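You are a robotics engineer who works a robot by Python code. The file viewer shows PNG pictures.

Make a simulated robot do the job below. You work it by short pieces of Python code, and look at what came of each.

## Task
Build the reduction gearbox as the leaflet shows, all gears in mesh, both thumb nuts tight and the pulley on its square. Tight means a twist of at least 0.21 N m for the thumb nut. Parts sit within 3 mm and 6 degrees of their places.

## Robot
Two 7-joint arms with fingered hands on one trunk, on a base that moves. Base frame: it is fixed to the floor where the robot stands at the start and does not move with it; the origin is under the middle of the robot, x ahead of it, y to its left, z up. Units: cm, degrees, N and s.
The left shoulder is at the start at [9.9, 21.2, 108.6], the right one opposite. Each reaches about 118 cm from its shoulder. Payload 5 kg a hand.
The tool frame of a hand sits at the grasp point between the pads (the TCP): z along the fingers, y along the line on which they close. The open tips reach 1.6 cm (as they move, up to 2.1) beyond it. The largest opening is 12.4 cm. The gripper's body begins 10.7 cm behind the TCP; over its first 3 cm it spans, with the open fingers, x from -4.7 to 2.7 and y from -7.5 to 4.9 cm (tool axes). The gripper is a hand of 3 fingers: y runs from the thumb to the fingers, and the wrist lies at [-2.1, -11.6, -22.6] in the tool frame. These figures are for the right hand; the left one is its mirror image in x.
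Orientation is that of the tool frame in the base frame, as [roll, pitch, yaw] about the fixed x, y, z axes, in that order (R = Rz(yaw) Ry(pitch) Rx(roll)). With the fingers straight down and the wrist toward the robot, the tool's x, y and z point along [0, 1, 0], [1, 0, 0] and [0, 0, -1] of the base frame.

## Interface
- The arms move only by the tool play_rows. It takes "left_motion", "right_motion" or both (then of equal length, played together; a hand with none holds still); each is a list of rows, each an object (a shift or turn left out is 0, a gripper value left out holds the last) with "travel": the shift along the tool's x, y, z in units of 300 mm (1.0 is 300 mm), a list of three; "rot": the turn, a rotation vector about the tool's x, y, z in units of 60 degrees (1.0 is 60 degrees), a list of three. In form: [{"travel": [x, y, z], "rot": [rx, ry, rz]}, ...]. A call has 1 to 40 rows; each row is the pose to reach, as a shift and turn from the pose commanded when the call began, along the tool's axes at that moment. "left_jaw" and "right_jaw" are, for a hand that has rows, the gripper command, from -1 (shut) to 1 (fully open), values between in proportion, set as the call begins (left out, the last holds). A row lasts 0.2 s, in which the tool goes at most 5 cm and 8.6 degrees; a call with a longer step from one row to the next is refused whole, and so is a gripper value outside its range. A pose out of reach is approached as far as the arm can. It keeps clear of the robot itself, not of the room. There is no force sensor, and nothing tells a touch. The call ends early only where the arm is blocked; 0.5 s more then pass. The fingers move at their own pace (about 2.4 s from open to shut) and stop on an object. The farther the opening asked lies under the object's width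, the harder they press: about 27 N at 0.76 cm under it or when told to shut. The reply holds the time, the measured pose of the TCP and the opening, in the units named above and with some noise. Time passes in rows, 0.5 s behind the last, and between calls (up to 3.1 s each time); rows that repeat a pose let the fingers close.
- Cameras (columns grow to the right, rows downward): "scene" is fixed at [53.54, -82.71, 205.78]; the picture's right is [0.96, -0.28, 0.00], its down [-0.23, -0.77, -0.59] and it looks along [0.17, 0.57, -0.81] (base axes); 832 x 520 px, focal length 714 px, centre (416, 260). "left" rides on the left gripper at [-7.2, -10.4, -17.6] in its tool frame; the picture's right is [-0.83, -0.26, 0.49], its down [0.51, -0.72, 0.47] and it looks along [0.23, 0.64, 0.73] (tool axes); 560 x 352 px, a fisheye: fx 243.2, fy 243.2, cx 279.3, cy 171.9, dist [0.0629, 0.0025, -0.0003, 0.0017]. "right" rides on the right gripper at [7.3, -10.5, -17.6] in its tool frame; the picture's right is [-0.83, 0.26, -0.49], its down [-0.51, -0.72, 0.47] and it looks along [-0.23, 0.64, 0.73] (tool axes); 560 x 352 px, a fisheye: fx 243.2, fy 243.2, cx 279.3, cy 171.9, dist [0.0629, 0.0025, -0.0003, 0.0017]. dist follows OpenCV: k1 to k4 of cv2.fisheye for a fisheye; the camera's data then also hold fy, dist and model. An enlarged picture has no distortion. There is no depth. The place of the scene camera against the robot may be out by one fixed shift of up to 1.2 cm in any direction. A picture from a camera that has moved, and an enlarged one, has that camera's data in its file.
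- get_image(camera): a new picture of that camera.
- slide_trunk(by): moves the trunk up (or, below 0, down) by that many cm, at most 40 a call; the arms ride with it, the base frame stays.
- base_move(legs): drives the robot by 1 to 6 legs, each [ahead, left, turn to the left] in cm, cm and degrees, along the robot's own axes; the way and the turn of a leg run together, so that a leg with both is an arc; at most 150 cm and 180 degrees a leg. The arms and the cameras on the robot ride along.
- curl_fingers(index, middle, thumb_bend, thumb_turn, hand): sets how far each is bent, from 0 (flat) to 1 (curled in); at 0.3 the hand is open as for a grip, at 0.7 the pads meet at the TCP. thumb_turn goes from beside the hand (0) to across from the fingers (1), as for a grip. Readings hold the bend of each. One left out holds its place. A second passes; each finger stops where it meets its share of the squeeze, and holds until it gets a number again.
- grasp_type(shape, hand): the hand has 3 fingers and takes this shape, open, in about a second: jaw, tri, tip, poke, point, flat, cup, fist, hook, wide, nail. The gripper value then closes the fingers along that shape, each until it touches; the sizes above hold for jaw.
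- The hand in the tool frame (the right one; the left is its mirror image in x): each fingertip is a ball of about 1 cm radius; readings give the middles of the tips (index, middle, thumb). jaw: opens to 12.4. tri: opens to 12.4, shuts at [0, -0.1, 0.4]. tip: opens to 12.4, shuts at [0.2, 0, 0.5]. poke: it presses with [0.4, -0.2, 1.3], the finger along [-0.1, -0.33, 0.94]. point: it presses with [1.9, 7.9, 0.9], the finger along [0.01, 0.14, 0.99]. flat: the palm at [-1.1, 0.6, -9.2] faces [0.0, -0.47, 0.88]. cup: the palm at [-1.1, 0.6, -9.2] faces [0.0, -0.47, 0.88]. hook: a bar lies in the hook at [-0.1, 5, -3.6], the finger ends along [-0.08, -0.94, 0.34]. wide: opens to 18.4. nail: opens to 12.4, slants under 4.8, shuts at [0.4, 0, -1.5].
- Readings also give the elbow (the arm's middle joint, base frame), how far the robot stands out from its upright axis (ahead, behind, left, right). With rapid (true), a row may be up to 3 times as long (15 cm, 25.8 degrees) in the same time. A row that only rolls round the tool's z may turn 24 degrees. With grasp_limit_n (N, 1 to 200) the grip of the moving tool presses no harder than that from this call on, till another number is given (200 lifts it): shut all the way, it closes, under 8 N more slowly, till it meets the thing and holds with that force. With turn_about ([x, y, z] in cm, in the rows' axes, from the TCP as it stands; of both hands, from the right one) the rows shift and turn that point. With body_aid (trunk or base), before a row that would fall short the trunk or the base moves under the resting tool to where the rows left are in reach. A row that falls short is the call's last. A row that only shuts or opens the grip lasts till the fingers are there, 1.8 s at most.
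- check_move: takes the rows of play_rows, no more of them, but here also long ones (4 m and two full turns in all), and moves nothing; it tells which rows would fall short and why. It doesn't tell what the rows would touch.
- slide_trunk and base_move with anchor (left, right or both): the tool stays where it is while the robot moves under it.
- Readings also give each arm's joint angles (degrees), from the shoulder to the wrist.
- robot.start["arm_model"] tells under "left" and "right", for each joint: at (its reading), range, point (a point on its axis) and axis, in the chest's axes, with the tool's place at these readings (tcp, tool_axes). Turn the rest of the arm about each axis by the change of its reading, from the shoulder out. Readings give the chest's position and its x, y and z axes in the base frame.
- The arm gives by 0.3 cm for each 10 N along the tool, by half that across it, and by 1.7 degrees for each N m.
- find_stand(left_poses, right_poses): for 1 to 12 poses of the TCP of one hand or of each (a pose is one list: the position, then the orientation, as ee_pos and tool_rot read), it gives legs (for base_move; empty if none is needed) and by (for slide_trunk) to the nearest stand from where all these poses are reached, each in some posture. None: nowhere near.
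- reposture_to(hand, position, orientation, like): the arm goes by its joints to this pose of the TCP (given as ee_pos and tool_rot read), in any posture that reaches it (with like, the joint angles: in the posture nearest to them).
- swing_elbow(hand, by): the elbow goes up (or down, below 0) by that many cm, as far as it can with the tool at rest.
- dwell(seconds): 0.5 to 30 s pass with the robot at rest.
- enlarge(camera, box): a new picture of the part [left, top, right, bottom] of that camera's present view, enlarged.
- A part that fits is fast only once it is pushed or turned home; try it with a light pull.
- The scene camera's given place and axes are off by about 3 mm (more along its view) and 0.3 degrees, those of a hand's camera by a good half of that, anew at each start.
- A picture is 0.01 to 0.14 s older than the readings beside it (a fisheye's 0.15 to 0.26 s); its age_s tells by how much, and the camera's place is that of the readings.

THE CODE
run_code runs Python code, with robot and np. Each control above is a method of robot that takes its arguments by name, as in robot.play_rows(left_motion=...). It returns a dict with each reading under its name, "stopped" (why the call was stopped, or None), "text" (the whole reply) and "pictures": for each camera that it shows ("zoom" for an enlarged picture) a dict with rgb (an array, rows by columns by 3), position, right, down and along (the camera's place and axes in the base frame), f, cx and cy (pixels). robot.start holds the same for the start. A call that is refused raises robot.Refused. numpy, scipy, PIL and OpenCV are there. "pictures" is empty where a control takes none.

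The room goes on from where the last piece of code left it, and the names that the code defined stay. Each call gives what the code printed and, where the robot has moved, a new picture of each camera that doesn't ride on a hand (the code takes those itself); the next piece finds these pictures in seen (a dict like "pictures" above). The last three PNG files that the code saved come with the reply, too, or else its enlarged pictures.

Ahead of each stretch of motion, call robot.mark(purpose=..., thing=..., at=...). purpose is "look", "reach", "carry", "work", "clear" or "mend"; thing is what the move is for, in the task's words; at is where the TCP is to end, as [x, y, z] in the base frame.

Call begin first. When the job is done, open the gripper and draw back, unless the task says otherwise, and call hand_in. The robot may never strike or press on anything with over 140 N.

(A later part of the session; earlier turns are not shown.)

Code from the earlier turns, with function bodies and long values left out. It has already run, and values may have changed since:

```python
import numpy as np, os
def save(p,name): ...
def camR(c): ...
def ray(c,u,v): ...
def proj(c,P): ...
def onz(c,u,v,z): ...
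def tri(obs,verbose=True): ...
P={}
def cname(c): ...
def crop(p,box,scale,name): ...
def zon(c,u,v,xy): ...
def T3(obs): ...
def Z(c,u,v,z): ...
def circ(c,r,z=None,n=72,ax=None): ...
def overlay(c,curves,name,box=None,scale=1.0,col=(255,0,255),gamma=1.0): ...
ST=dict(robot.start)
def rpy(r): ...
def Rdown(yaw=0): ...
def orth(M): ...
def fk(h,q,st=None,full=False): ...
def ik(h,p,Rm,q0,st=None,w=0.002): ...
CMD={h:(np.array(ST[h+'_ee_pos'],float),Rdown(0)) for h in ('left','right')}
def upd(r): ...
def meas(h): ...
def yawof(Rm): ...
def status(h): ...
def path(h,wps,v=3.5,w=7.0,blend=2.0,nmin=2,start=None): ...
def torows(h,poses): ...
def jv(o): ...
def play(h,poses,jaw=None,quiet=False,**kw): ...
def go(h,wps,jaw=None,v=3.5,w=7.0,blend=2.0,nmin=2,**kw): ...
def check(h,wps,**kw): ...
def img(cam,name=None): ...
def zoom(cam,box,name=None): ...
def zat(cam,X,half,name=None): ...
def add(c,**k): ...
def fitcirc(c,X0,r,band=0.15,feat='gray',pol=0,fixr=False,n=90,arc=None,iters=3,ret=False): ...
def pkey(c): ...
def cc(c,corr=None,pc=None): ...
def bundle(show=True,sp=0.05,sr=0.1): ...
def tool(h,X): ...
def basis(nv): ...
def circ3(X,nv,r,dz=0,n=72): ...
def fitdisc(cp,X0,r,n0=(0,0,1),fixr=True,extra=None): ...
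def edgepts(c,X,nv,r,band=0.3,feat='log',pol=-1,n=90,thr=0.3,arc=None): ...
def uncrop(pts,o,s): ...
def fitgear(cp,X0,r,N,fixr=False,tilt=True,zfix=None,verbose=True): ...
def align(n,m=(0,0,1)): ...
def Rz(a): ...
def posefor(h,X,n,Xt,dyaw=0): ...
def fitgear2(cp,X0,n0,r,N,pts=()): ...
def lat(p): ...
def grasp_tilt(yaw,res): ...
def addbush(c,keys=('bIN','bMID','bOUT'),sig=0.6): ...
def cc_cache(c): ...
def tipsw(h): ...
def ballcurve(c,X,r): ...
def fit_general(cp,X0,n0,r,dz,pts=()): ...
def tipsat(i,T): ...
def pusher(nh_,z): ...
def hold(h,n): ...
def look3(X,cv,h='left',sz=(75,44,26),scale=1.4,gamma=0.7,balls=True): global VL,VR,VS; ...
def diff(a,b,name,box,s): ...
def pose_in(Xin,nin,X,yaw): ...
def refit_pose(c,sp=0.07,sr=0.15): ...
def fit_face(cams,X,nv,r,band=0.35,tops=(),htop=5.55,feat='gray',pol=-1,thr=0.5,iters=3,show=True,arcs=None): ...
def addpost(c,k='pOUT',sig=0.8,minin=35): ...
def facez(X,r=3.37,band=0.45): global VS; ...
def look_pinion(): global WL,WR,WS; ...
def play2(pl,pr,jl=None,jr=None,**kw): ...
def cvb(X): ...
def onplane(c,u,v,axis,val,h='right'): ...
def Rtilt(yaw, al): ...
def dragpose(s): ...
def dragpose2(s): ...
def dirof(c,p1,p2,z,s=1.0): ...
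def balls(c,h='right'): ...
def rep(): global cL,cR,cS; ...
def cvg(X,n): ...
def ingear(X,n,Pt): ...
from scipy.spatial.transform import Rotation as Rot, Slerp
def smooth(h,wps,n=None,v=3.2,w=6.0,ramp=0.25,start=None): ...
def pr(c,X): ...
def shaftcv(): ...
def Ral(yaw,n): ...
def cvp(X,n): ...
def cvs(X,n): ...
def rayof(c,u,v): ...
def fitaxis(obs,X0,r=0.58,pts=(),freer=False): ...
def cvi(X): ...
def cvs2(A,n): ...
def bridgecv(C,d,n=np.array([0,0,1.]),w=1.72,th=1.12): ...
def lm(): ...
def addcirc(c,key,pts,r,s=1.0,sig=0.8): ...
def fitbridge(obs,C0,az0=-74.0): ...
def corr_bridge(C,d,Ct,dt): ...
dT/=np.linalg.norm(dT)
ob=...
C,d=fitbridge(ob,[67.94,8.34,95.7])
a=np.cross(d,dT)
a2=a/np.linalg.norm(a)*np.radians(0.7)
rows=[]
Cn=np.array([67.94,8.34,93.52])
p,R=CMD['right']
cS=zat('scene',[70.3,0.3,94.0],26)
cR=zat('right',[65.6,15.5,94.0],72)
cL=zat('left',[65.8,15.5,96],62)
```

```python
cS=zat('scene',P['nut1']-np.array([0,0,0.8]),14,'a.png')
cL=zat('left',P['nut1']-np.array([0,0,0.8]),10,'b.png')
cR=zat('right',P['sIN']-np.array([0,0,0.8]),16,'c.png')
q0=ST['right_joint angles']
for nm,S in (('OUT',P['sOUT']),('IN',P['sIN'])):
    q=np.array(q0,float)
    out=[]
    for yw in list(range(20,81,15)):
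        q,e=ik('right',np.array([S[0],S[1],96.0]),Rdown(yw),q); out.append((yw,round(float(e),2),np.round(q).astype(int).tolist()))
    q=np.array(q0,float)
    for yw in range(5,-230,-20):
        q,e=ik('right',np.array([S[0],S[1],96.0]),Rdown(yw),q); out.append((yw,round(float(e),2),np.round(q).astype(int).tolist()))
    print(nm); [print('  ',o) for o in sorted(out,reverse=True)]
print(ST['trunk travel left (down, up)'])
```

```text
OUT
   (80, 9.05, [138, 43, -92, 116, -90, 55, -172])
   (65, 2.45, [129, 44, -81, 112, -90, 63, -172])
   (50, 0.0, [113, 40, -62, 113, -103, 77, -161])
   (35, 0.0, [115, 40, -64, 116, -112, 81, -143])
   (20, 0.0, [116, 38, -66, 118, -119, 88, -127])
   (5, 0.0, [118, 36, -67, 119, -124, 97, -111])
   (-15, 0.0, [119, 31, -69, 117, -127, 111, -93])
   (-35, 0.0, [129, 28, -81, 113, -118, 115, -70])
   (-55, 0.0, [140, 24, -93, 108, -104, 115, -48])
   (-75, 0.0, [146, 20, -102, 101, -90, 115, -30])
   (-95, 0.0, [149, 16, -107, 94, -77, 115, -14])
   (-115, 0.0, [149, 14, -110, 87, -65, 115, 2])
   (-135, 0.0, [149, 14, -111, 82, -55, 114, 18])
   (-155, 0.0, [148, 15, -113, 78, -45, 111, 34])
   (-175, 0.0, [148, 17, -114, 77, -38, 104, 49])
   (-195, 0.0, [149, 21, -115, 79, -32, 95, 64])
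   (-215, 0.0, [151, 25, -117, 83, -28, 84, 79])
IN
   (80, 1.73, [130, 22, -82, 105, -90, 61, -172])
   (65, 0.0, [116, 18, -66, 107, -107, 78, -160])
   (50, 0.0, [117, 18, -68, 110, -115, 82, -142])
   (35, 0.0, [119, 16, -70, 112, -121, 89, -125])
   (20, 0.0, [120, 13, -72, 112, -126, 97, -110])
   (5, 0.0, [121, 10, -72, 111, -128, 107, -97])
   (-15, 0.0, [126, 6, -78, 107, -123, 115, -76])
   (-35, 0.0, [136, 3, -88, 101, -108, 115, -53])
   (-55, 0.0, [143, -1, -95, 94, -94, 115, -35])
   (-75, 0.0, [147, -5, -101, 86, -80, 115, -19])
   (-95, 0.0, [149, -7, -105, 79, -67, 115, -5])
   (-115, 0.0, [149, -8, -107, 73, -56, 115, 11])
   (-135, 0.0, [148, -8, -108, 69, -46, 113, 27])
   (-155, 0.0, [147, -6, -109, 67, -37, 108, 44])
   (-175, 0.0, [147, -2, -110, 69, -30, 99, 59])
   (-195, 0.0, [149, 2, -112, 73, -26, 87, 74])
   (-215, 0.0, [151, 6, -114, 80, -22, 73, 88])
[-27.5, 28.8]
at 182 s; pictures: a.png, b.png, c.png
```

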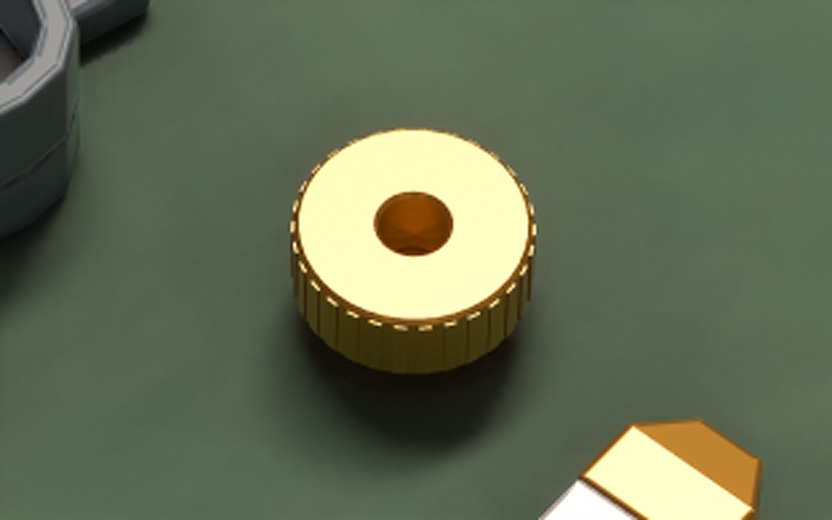

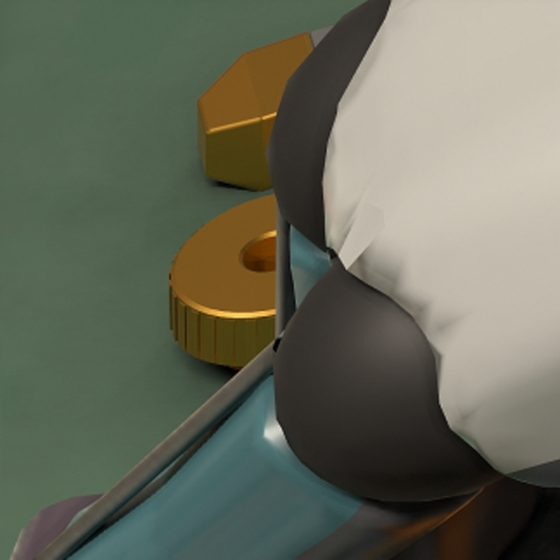

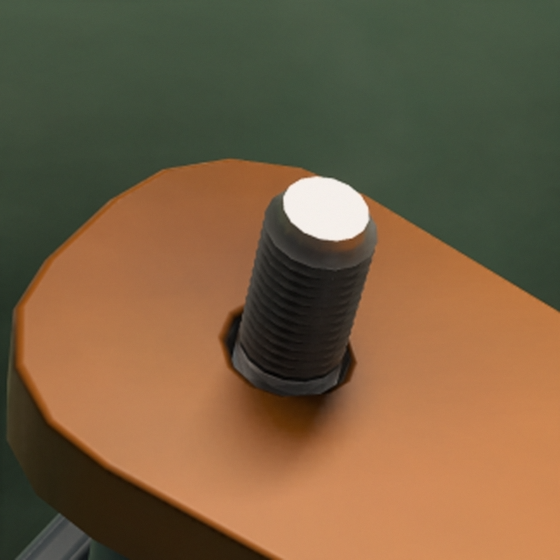

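```python
n1=Z(cS,414,223,87.16); print(n1, np.linalg.norm(Z(cS,291,225,87.1)-Z(cS,536,225,87.1)), zon(cS,414,374,Z(cS,414,329,87.1)[:2]))
P['nut1']=n1
robot.mark(purpose='reach',thing='thumb nut',at=[79.3,-5.6,87.1])
p,R=CMD['right']
RN=Rdown(25); nut_t=np.array([-0.33,0.15,0.45])
pN=np.array([n1[0],n1[1],86.66])-RN@nut_t
rows=smooth('right',[(p+np.array([0,0,3.0]),R),(p+np.array([2.0,-2.5,7.0]),Rdown(18)),(np.array([77.5,-4.0,99.0]),Rdown(23))],v=3.5)
r=play('right',rows)
r=robot.grasp_type(shape='jaw',hand='right'); upd(r)
rows=smooth('right',[(pN+np.array([-0.3,0.2,9.0]),RN),(pN+np.array([0,0,5.0]),RN),(pN+np.array([0,0,2.2]),RN)],n=8)
r=play('right',rows,jaw=jv(4.2))
def nutcv(X,n=np.array([0,0,1.])): return [circ3(X,n,1.42,0),circ3(X,n,0.45,0),circ3(X,n,1.47,-1.05)]
cS=zat('scene',n1+np.array([0,0,1]),30); cR=zat('right',n1+np.array([0,0,1]),50); cL=zat('left',n1+np.array([0,0,1]),24)
overlay(cS,nutcv(n1)+balls(cS),'a.png'); overlay(cR,nutcv(n1)+balls(cR),'b.png',scale=1.3,gamma=0.8); overlay(cL,nutcv(n1)+balls(cL),'c.png',scale=1.3,gamma=0.8)
print(tool('right',n1))
```

```text
[79.52 -5.83 87.16] 3.0715160707001545 (np.float64(86.09604626704773), np.float64(0.015323488735901157))
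right t 184.5 pos [77.42 -4.35 99.05] yaw 22.9 err [-0.08 -0.35  0.05] rot err [-0.17  0.15 -0.1 ] open 4.54 stopped None
   q [118.7, 37.3, -64.2, 107.7, -115.1, 85.3, -137.9] tips [[0.31, 3.3, -1.46], [-1.29, -0.44, -5.72], [0.25, -3.38, -1.62]]
right t 187.6 pos [79.3  -5.72 89.25] yaw 24.7 err [ 0.06 -0.12 -0.06] rot err [-0.13  0.05 -0.3 ] open 3.99 stopped None
   q [111.2, 39.7, -66.9, 107.0, -120.3, 76.9, -141.4] tips [[0.75, 3.0, 0.53], [-1.61, 3.0, 0.53], [0.02, -3.04, 0.29]]
[-0.19  0.15  2.09]
at 188 s; pictures: scene, a.png, b.png, c.png
```

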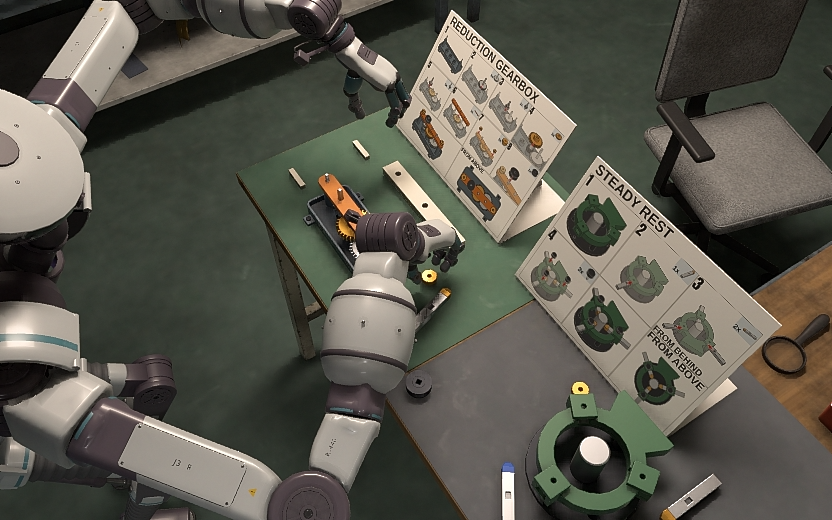

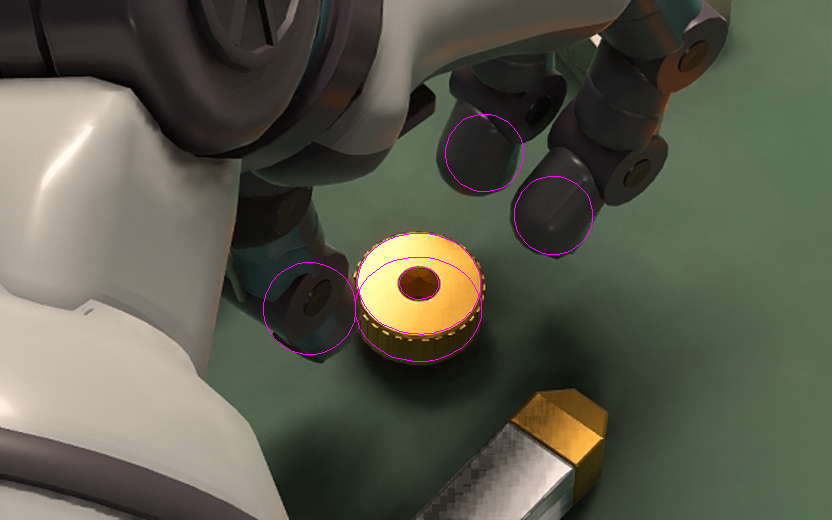

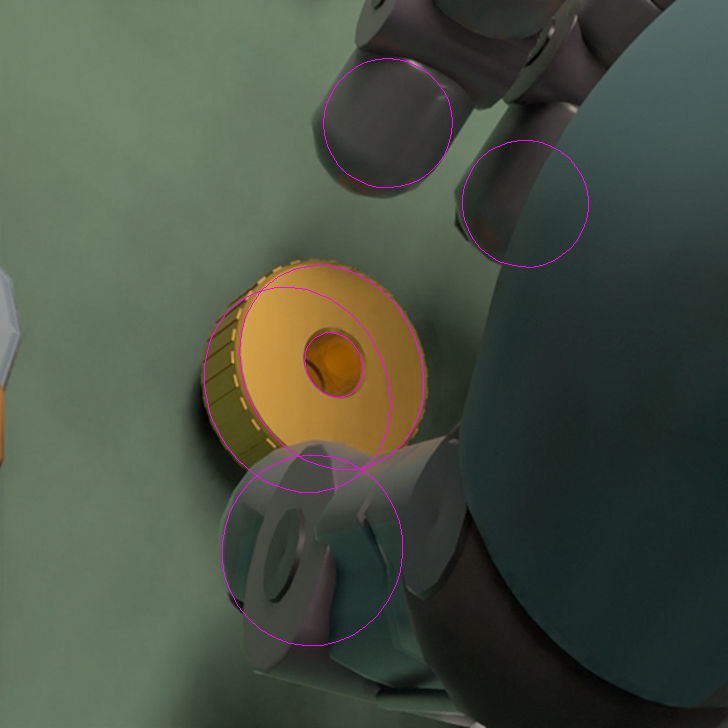

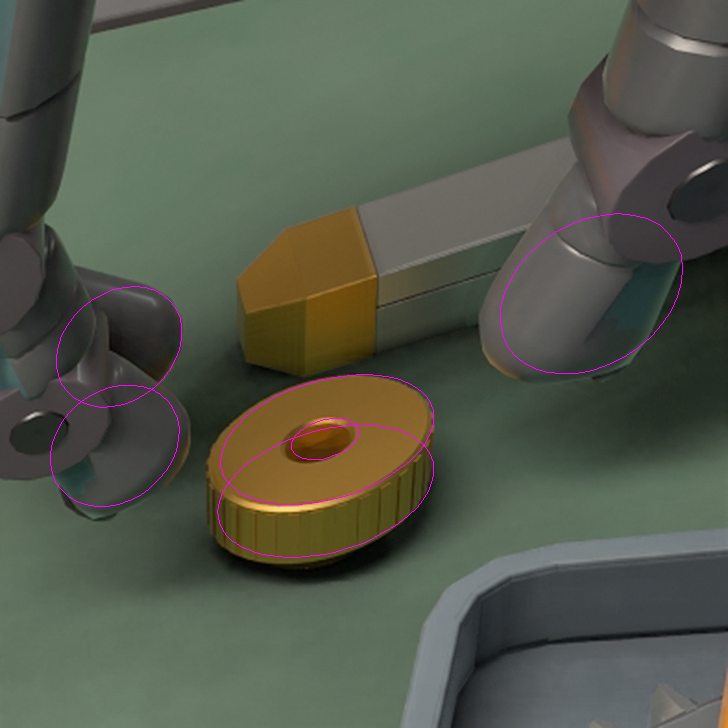

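```python
pN2=pN+RN[:,0]*0.1; pN2[2]=87.2
r=play('right',[(pN2+np.array([0,0,dz]),RN) for dz in (1.2,0.5,0.1,0)])
r=play('right',hold('right',4),jaw=jv(1.85),grasp_limit_n=18)
cS=zat('scene',n1+np.array([0,0,0.5]),24); cR=zat('right',n1+np.array([0,0,0.5]),50); cL=zat('left',n1+np.array([0,0,0.5]),20)
overlay(cS,nutcv(n1),'a.png'); overlay(cR,nutcv(n1),'b.png',scale=1.3,gamma=0.8); overlay(cL,nutcv(n1),'c.png',scale=1.3,gamma=0.8)
print(tool('right',n1),tipsw('right'))
c_before=zoom('right',[230,140,330,240])
```

```text
right t 188.7 pos [79.15 -5.57 87.19] yaw 24.7 err [-0.05 -0.06 -0.01] rot err [-0.13  0.05 -0.3 ] open 3.99 stopped None
   q [109.8, 39.9, -67.6, 107.3, -121.8, 75.7, -141.0] tips [[0.84, 3.14, 0.52], [-1.61, 3.0, 0.53], [0.0, -3.17, 0.47]]
right t 190.4 pos [79.16 -5.59 87.17] yaw 24.7 err [-0.04 -0.08 -0.03] rot err [-0.13  0.05 -0.3 ] open 2.33 stopped None
   q [109.8, 39.9, -67.6, 107.3, -121.8, 75.6, -141.0] tips [[0.86, 1.88, 0.5], [-1.58, 1.97, 0.37], [-0.08, -2.2, 0.31]]
[-0.37  0.22  0.01] [array([80.51, -4.02, 86.67]), array([81.61, -6.2 , 86.8 ]), array([77.19, -6.58, 86.86])]
at 190 s; pictures: scene, a.png, b.png, c.png
```

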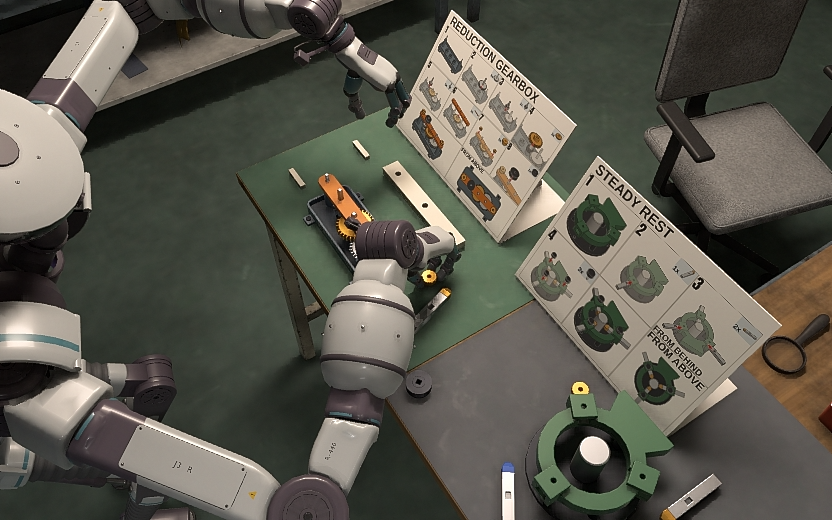

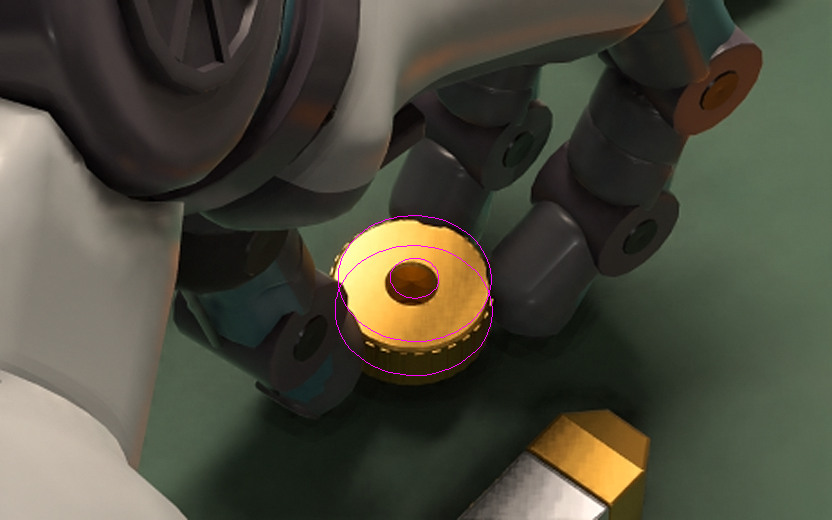

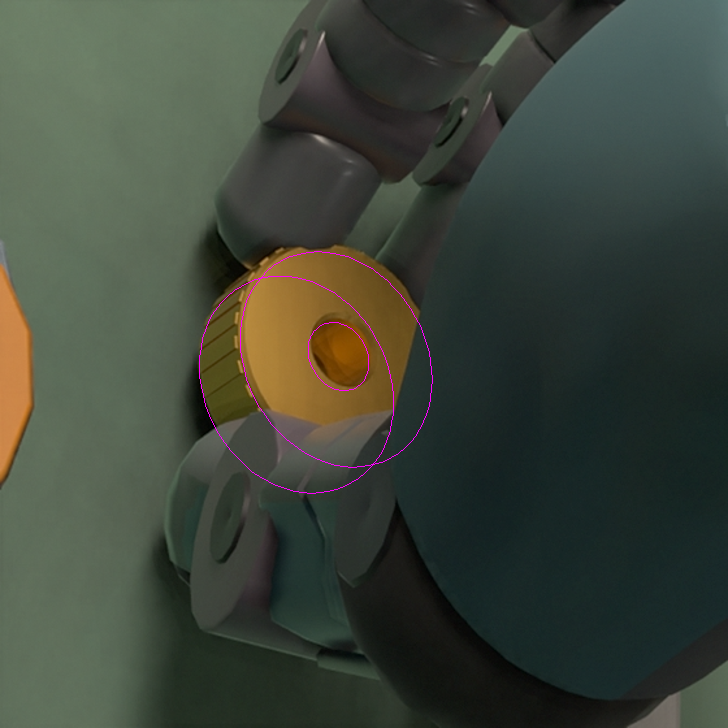

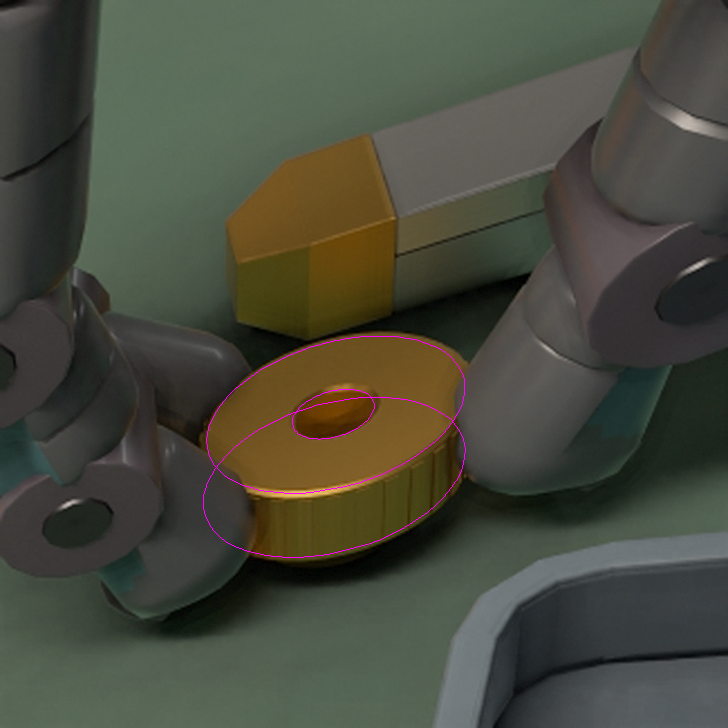

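```python
robot.mark(purpose='carry',thing='thumb nut',at=[70.6,-2.3,97.0])
nut_t=np.array([-0.38,0.2,0.02])
def nutpose(S,ztop,yaw,t=None):
    t=nut_t if t is None else t
    R=Rdown(yaw); return np.array([S[0],S[1],ztop])-R@t,R
p,R=CMD['right']
pH,RH=nutpose(P['sOUT'],97.95,45)
rows=smooth('right',[(p+np.array([0,0,4]),Rdown(28)),(np.array([78,-5,96.0]),Rdown(35)),(np.array([74,-3.5,98.8]),Rdown(42)),(pH,RH)],v=3.0)
r=play('right',rows)
Xn=np.array([P['sOUT'][0],P['sOUT'][1],97.95])
c_after=zoom('right',[230,140,330,240])
cS=zat('scene',Xn+np.array([0,0,-1.5]),22); cR=zat('right',Xn+np.array([0,0,-1.5]),50); cL=zat('left',Xn+np.array([0,0,-1.5]),24)
stud=lambda S:[circ(S[:2],0.3,S[2]),circ(S[:2],0.4,S[2]-0.2),circ(S[:2],0.48,93.53)]
overlay(cS,nutcv(Xn)+stud(P['sOUT']),'a.png'); overlay(cR,nutcv(Xn)+stud(P['sOUT']),'b.png',scale=1.3,gamma=0.8); overlay(cL,nutcv(Xn)+stud(P['sOUT']),'c.png',scale=1.3,gamma=0.8)
```

```text
right t 192.4 pos [70.49 -2.29 97.99] yaw 44.7 err [-0.12 -0.01  0.02] rot err [ 0.14 -0.   -0.3 ] open 2.32 stopped None
   q [115.8, 40.5, -61.9, 114.5, -105.0, 79.3, -154.2] tips [[0.82, 1.92, 0.47], [-1.57, 1.86, 0.41], [-0.08, -2.1, 0.29]]
at 192 s; pictures: scene, a.png, b.png, c.png
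```

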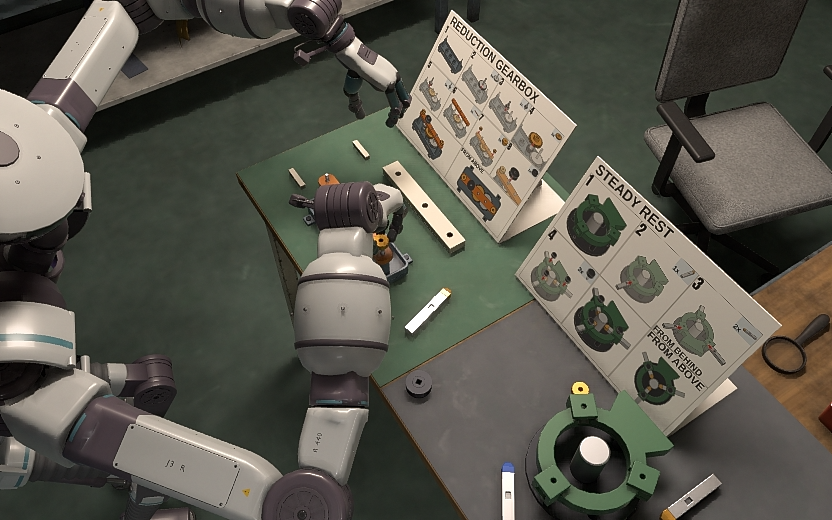

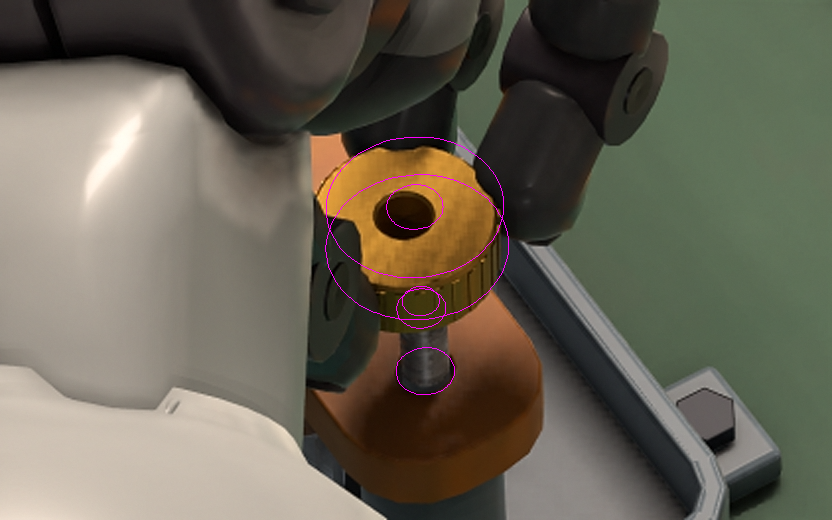

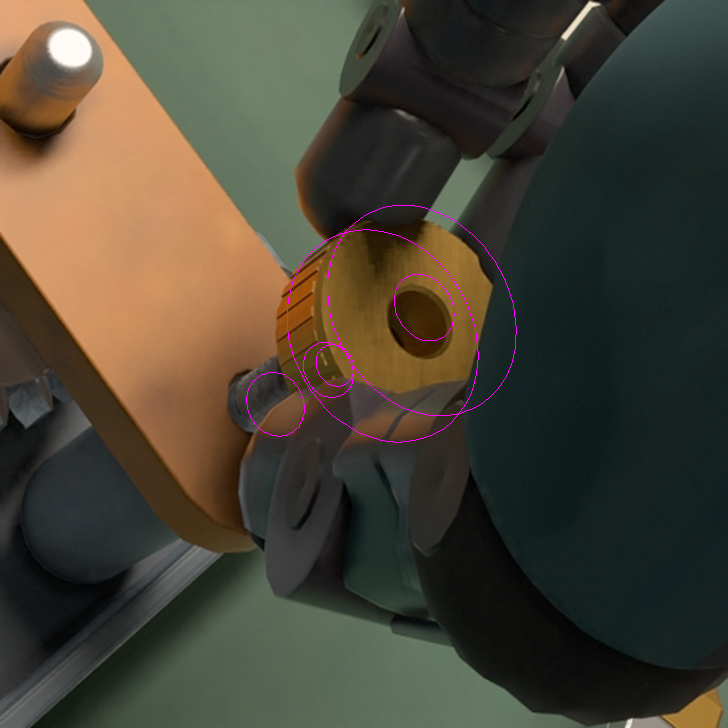

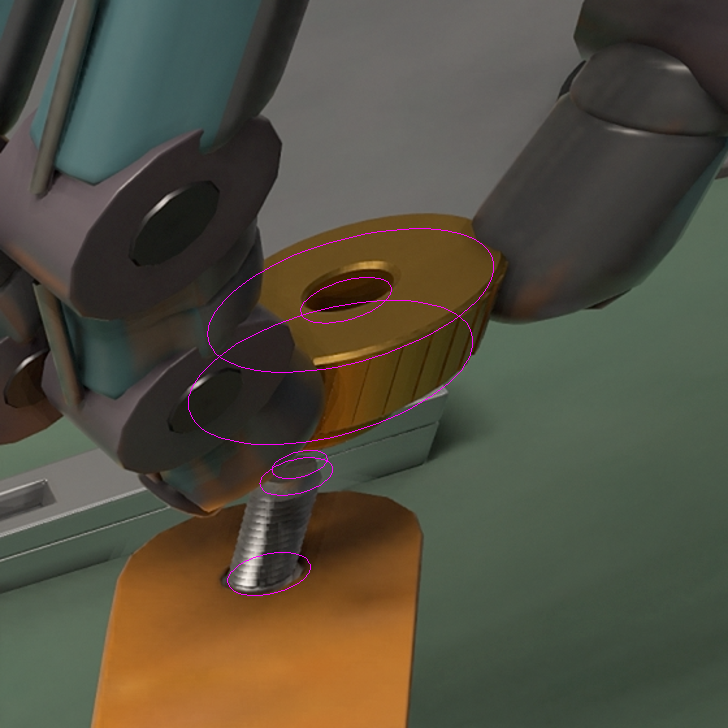

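```python
P['hOUT']=np.array([71.02,-2.41,93.53]); P['outTop']=np.array([69.46,3.07,95.2]); P['hIN']=np.array([64.86,19.08,93.58])
add(cR,hOUT=(256/1.3,401/1.3),outTop=(68/1.3,46/1.3)); refit_pose(cR)
add(cL,hOUT=(262/1.3,575/1.3),sOUT=(292/1.3,467/1.3)); refit_pose(cL)
Xm=T3([(cS,404,215),(cR,419/1.3,321/1.3),(cL,350/1.3,287/1.3)])
pS=[(316,205),(345,163),(410,147),(470,175),(496,220),(480,260),(440,283),(395,288)]
pR=[(u/1.3,v/1.3) for u,v in [(322,300),(327,265),(345,235),(400,221),(450,240),(485,280),(328,340),(345,375)]]
pL=[(u/1.3,v/1.3) for u,v in [(270,258),(330,228),(400,215),(460,220),(497,262),(470,300),(420,332),(360,353),(315,360)]]
res=fitdisc([(cS,pS),(cR,pR),(cL,pL)],Xm,1.45,fixr=False); print(res)
print(tool('right',Xm))
```

```text
pose right 2 corr [ 0.18  0.05  0.1  -0.08  0.34  0.06] res [-1.3 -0.6  2.2  0.8]
pose left 2 corr [ 0.02 -0.   -0.02  0.03  0.06  0.03] res [-0.2  0.4  0.3 -0.3]
[70.92 -2.65 98.09] [0.14 0.13 0.09]
centre [70.96 -2.64 98.  ] tilt deg [-1.25  1.58] r 1.39 rms 0.099 sd [0.06 0.06 0.04] [3.87 2.01]
(array([70.96, -2.64, 98.  ]), array([-0.02,  0.03,  1.  ]))
[-0.56  0.05 -0.1 ]
at 192 s; pictures: none, as the robot has not moved
```

```python
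nut_t=np.array([-0.38,0.15,0.02])
p,R=CMD['right']
p2=p+np.array([0.11,0.24,0])
r=play('right',[(p2+np.array([0,0,dz]),R) for dz in (-0.1,-0.35,-0.6,-0.85,-1.05)])
Xn=np.array([P['sOUT'][0],P['sOUT'][1],96.95])
cS=zat('scene',Xn+np.array([0,0,-1.0]),22); cR=zat('right',Xn+np.array([0,0,-1.0]),50); cL=zat('left',[71.02,-2.41,96.45],24)
overlay(cS,nutcv(Xn)+stud(P['sOUT']),'a.png'); overlay(cR,nutcv(Xn)+stud(P['sOUT']),'b.png',scale=1.3,gamma=0.8); overlay(cL,nutcv(Xn)+stud(P['sOUT']),'c.png',scale=1.3,gamma=0.8)
```

```text
right t 194.0 pos [70.77 -2.2  96.97] yaw 44.8 err [ 0.05 -0.16  0.05] rot err [ 0.14  0.14 -0.2 ] open 2.33 stopped None
   q [115.0, 40.3, -62.3, 114.3, -105.7, 78.6, -154.3] tips [[0.88, 1.87, 0.31], [-1.52, 1.98, 0.37], [-0.08, -2.1, 0.29]]
at 194 s; pictures: scene, a.png, b.png, c.png
```

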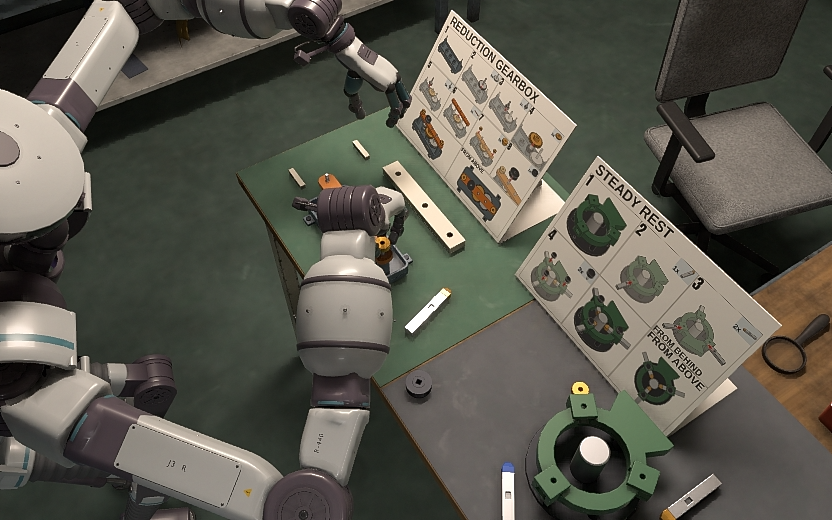

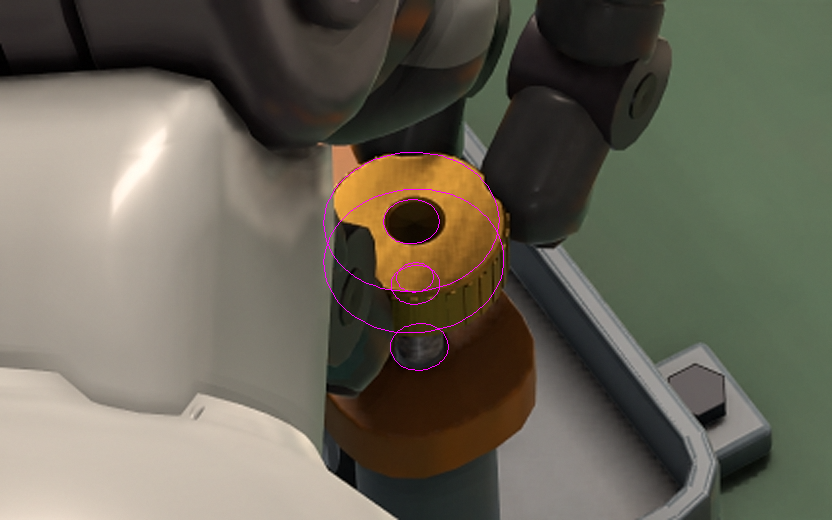

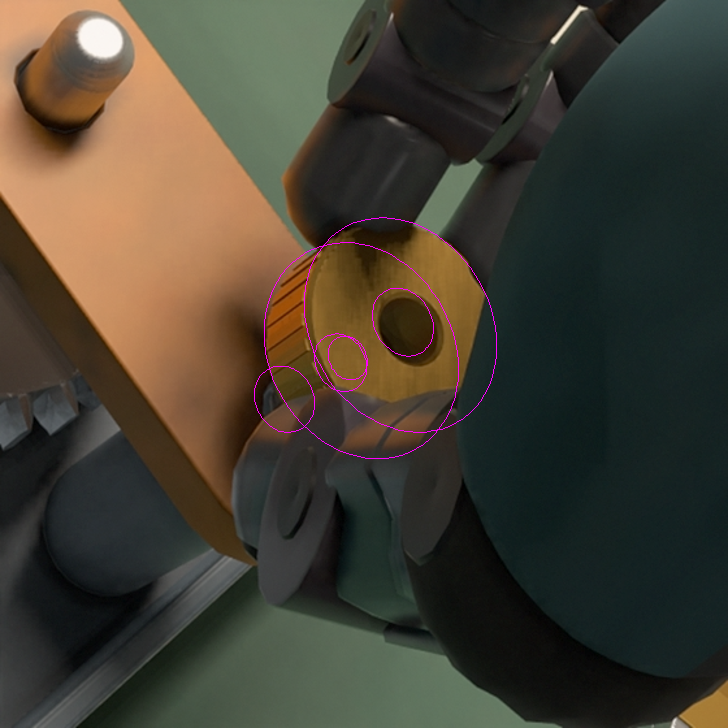

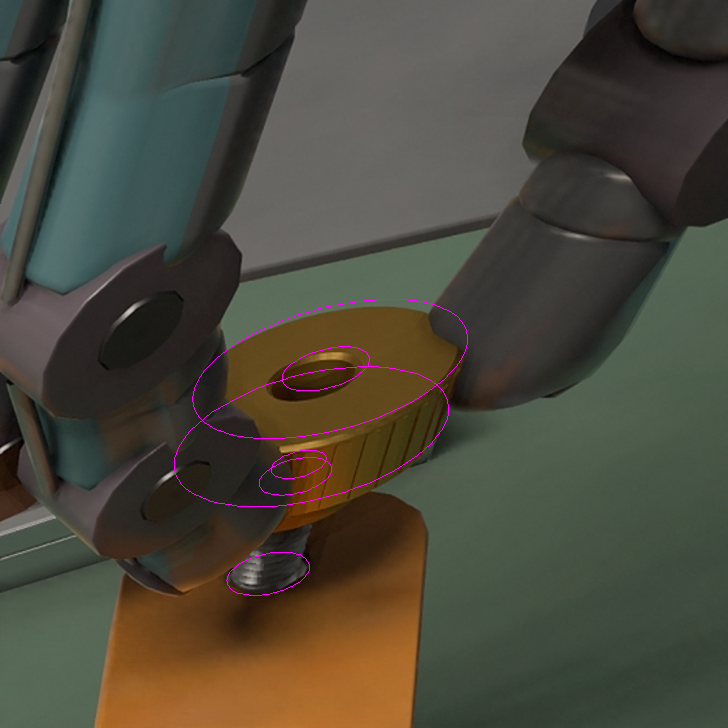

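```python
p,R=CMD['right']
r=play('right',[(p+np.array([0,0,dz]),R) for dz in (-0.2,-0.4)])
Xn=np.array([P['sOUT'][0],P['sOUT'][1],96.55])
cS=zat('scene',Xn+np.array([0,0,-1.0]),22); cR=zat('right',Xn+np.array([0,0,-1.0]),50); cL=zat('left',[71.02,-2.41,96.45],24)
overlay(cS,nutcv(Xn)+stud(P['sOUT']),'a.png'); overlay(cR,nutcv(Xn)+stud(P['sOUT']),'b.png',scale=1.3,gamma=0.8); overlay(cL,nutcv(Xn)+stud(P['sOUT']),'c.png',scale=1.3,gamma=0.8)
```

```text
right t 194.8 pos [70.82 -2.14 96.56] yaw 44.7 err [ 0.1  -0.1   0.04] rot err [ 0.07  0.07 -0.3 ] open 2.33 stopped None
   q [114.7, 40.3, -62.5, 114.3, -106.1, 78.4, -154.3] tips [[0.88, 1.87, 0.31], [-1.52, 1.98, 0.37], [-0.08, -2.1, 0.29]]
at 195 s; pictures: scene, a.png, b.png, c.png
```

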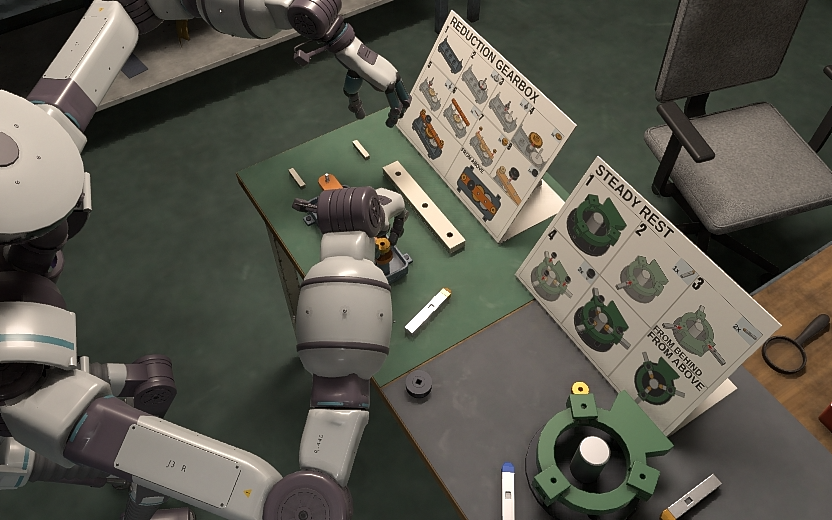

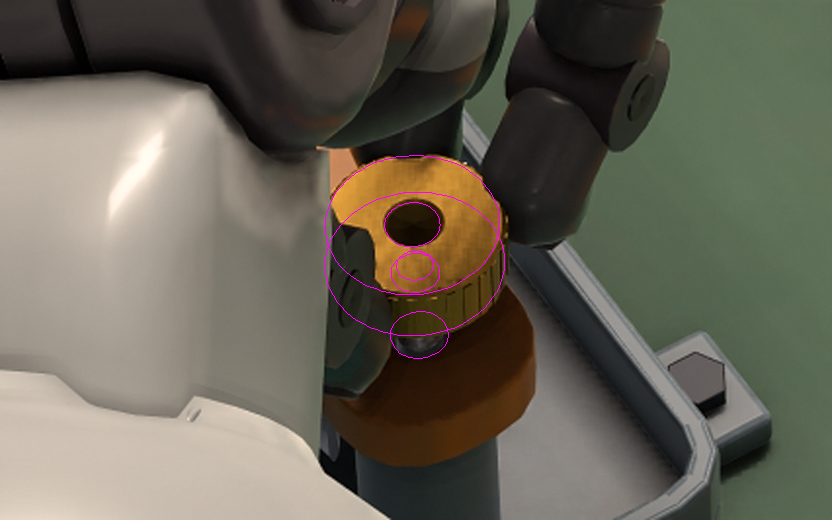

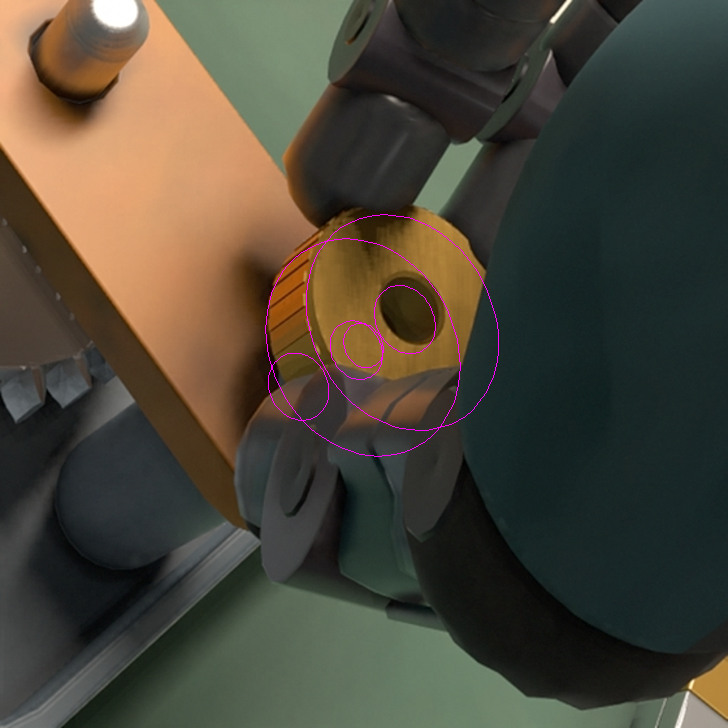

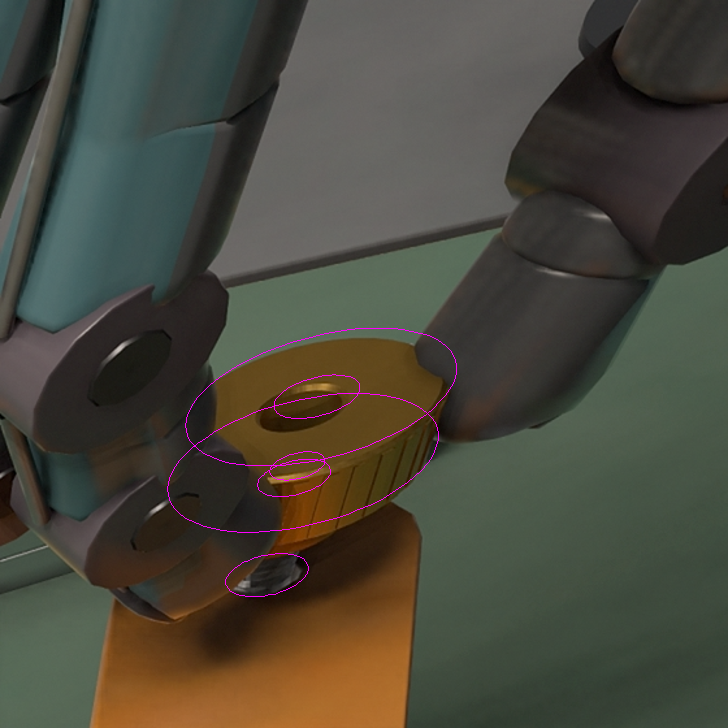

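```python
p,R=CMD['right']
r=play('right',[(p+np.array([-0.03,-0.03,dz]),R) for dz in (-0.2,-0.4)])
Xn=np.array([P['sOUT'][0],P['sOUT'][1],96.15])
cS=zat('scene',Xn+np.array([0,0,-1.0]),22); cR=zat('right',Xn+np.array([0,0,-1.0]),50); cL=zat('left',[71.02,-2.41,96.45],24)
overlay(cS,nutcv(Xn)+stud(P['sOUT']),'a.png'); overlay(cR,nutcv(Xn)+stud(P['sOUT']),'b.png',scale=1.3,gamma=0.8); overlay(cL,nutcv(Xn)+stud(P['sOUT']),'c.png',scale=1.3,gamma=0.8)
```

```text
right t 195.6 pos [70.78 -2.15 96.06] yaw 44.7 err [ 0.09 -0.08 -0.06] rot err [ 0.07  0.07 -0.3 ] open 2.3 stopped None
   q [114.3, 40.5, -62.6, 114.6, -106.5, 78.1, -154.2] tips [[0.88, 1.87, 0.31], [-1.52, 1.98, 0.37], [0.02, -2.22, 0.29]]
at 196 s; pictures: scene, a.png, b.png, c.png
```

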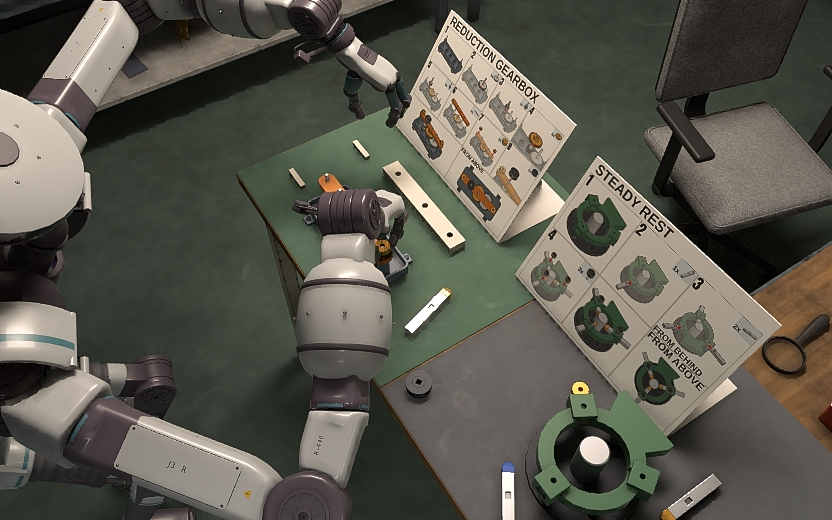

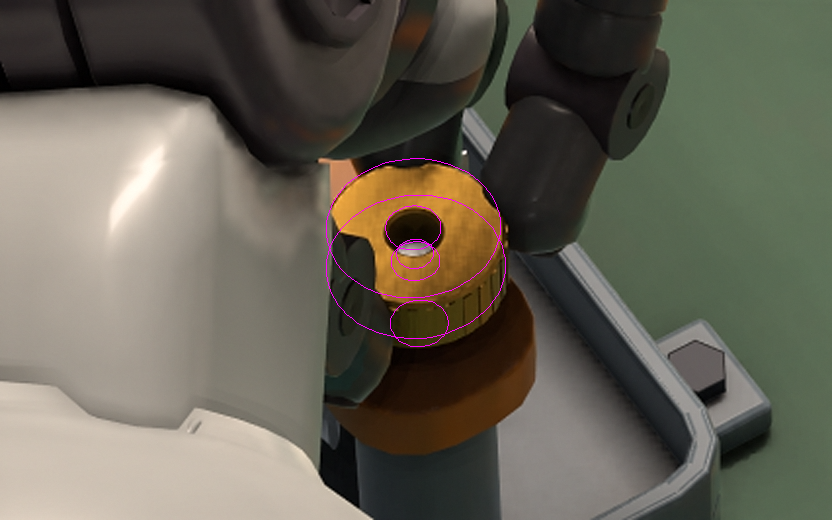

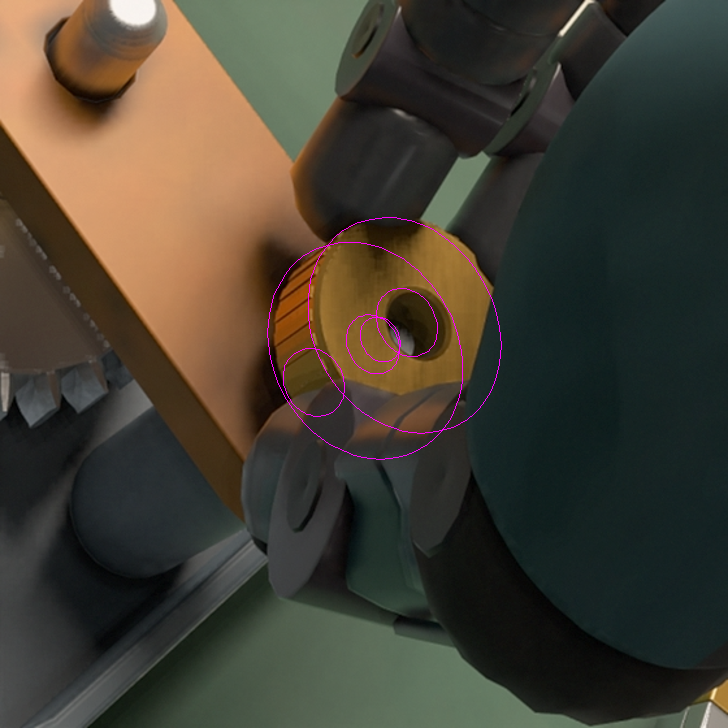

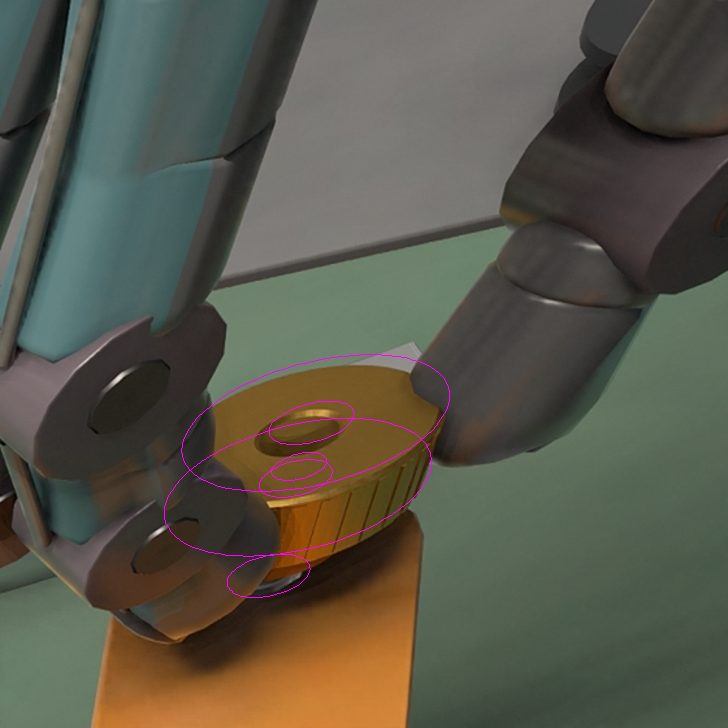

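```python
p,R=CMD['right']
r=play('right',[(p+np.array([0,0,dz]),R) for dz in (-0.18,-0.35)])
Xn=np.array([P['sOUT'][0],P['sOUT'][1],95.7])
cS=zat('scene',Xn+np.array([0,0,-1.0]),22); cR=zat('right',Xn+np.array([0,0,-1.0]),50); cL=zat('left',[71.02,-2.41,96.45],24)
overlay(cS,nutcv(Xn)+stud(P['sOUT'])[:1],'a.png'); overlay(cR,nutcv(Xn)+stud(P['sOUT'])[:1],'b.png',scale=1.3,gamma=0.8); overlay(cL,nutcv(Xn)+stud(P['sOUT']),'c.png',scale=1.3,gamma=0.8)
```

```text
right t 196.3 pos [70.59 -2.19 95.99] yaw 44.8 err [-0.1  -0.12  0.22] rot err [ 0.21 -0.07 -0.2 ] open 2.29 stopped None
   q [114.1, 40.6, -62.6, 114.6, -106.6, 77.9, -154.3] tips [[0.88, 1.87, 0.31], [-1.52, 1.98, 0.37], [-0.03, -2.07, 0.31]]
at 196 s; pictures: scene, a.png, b.png, c.png
```

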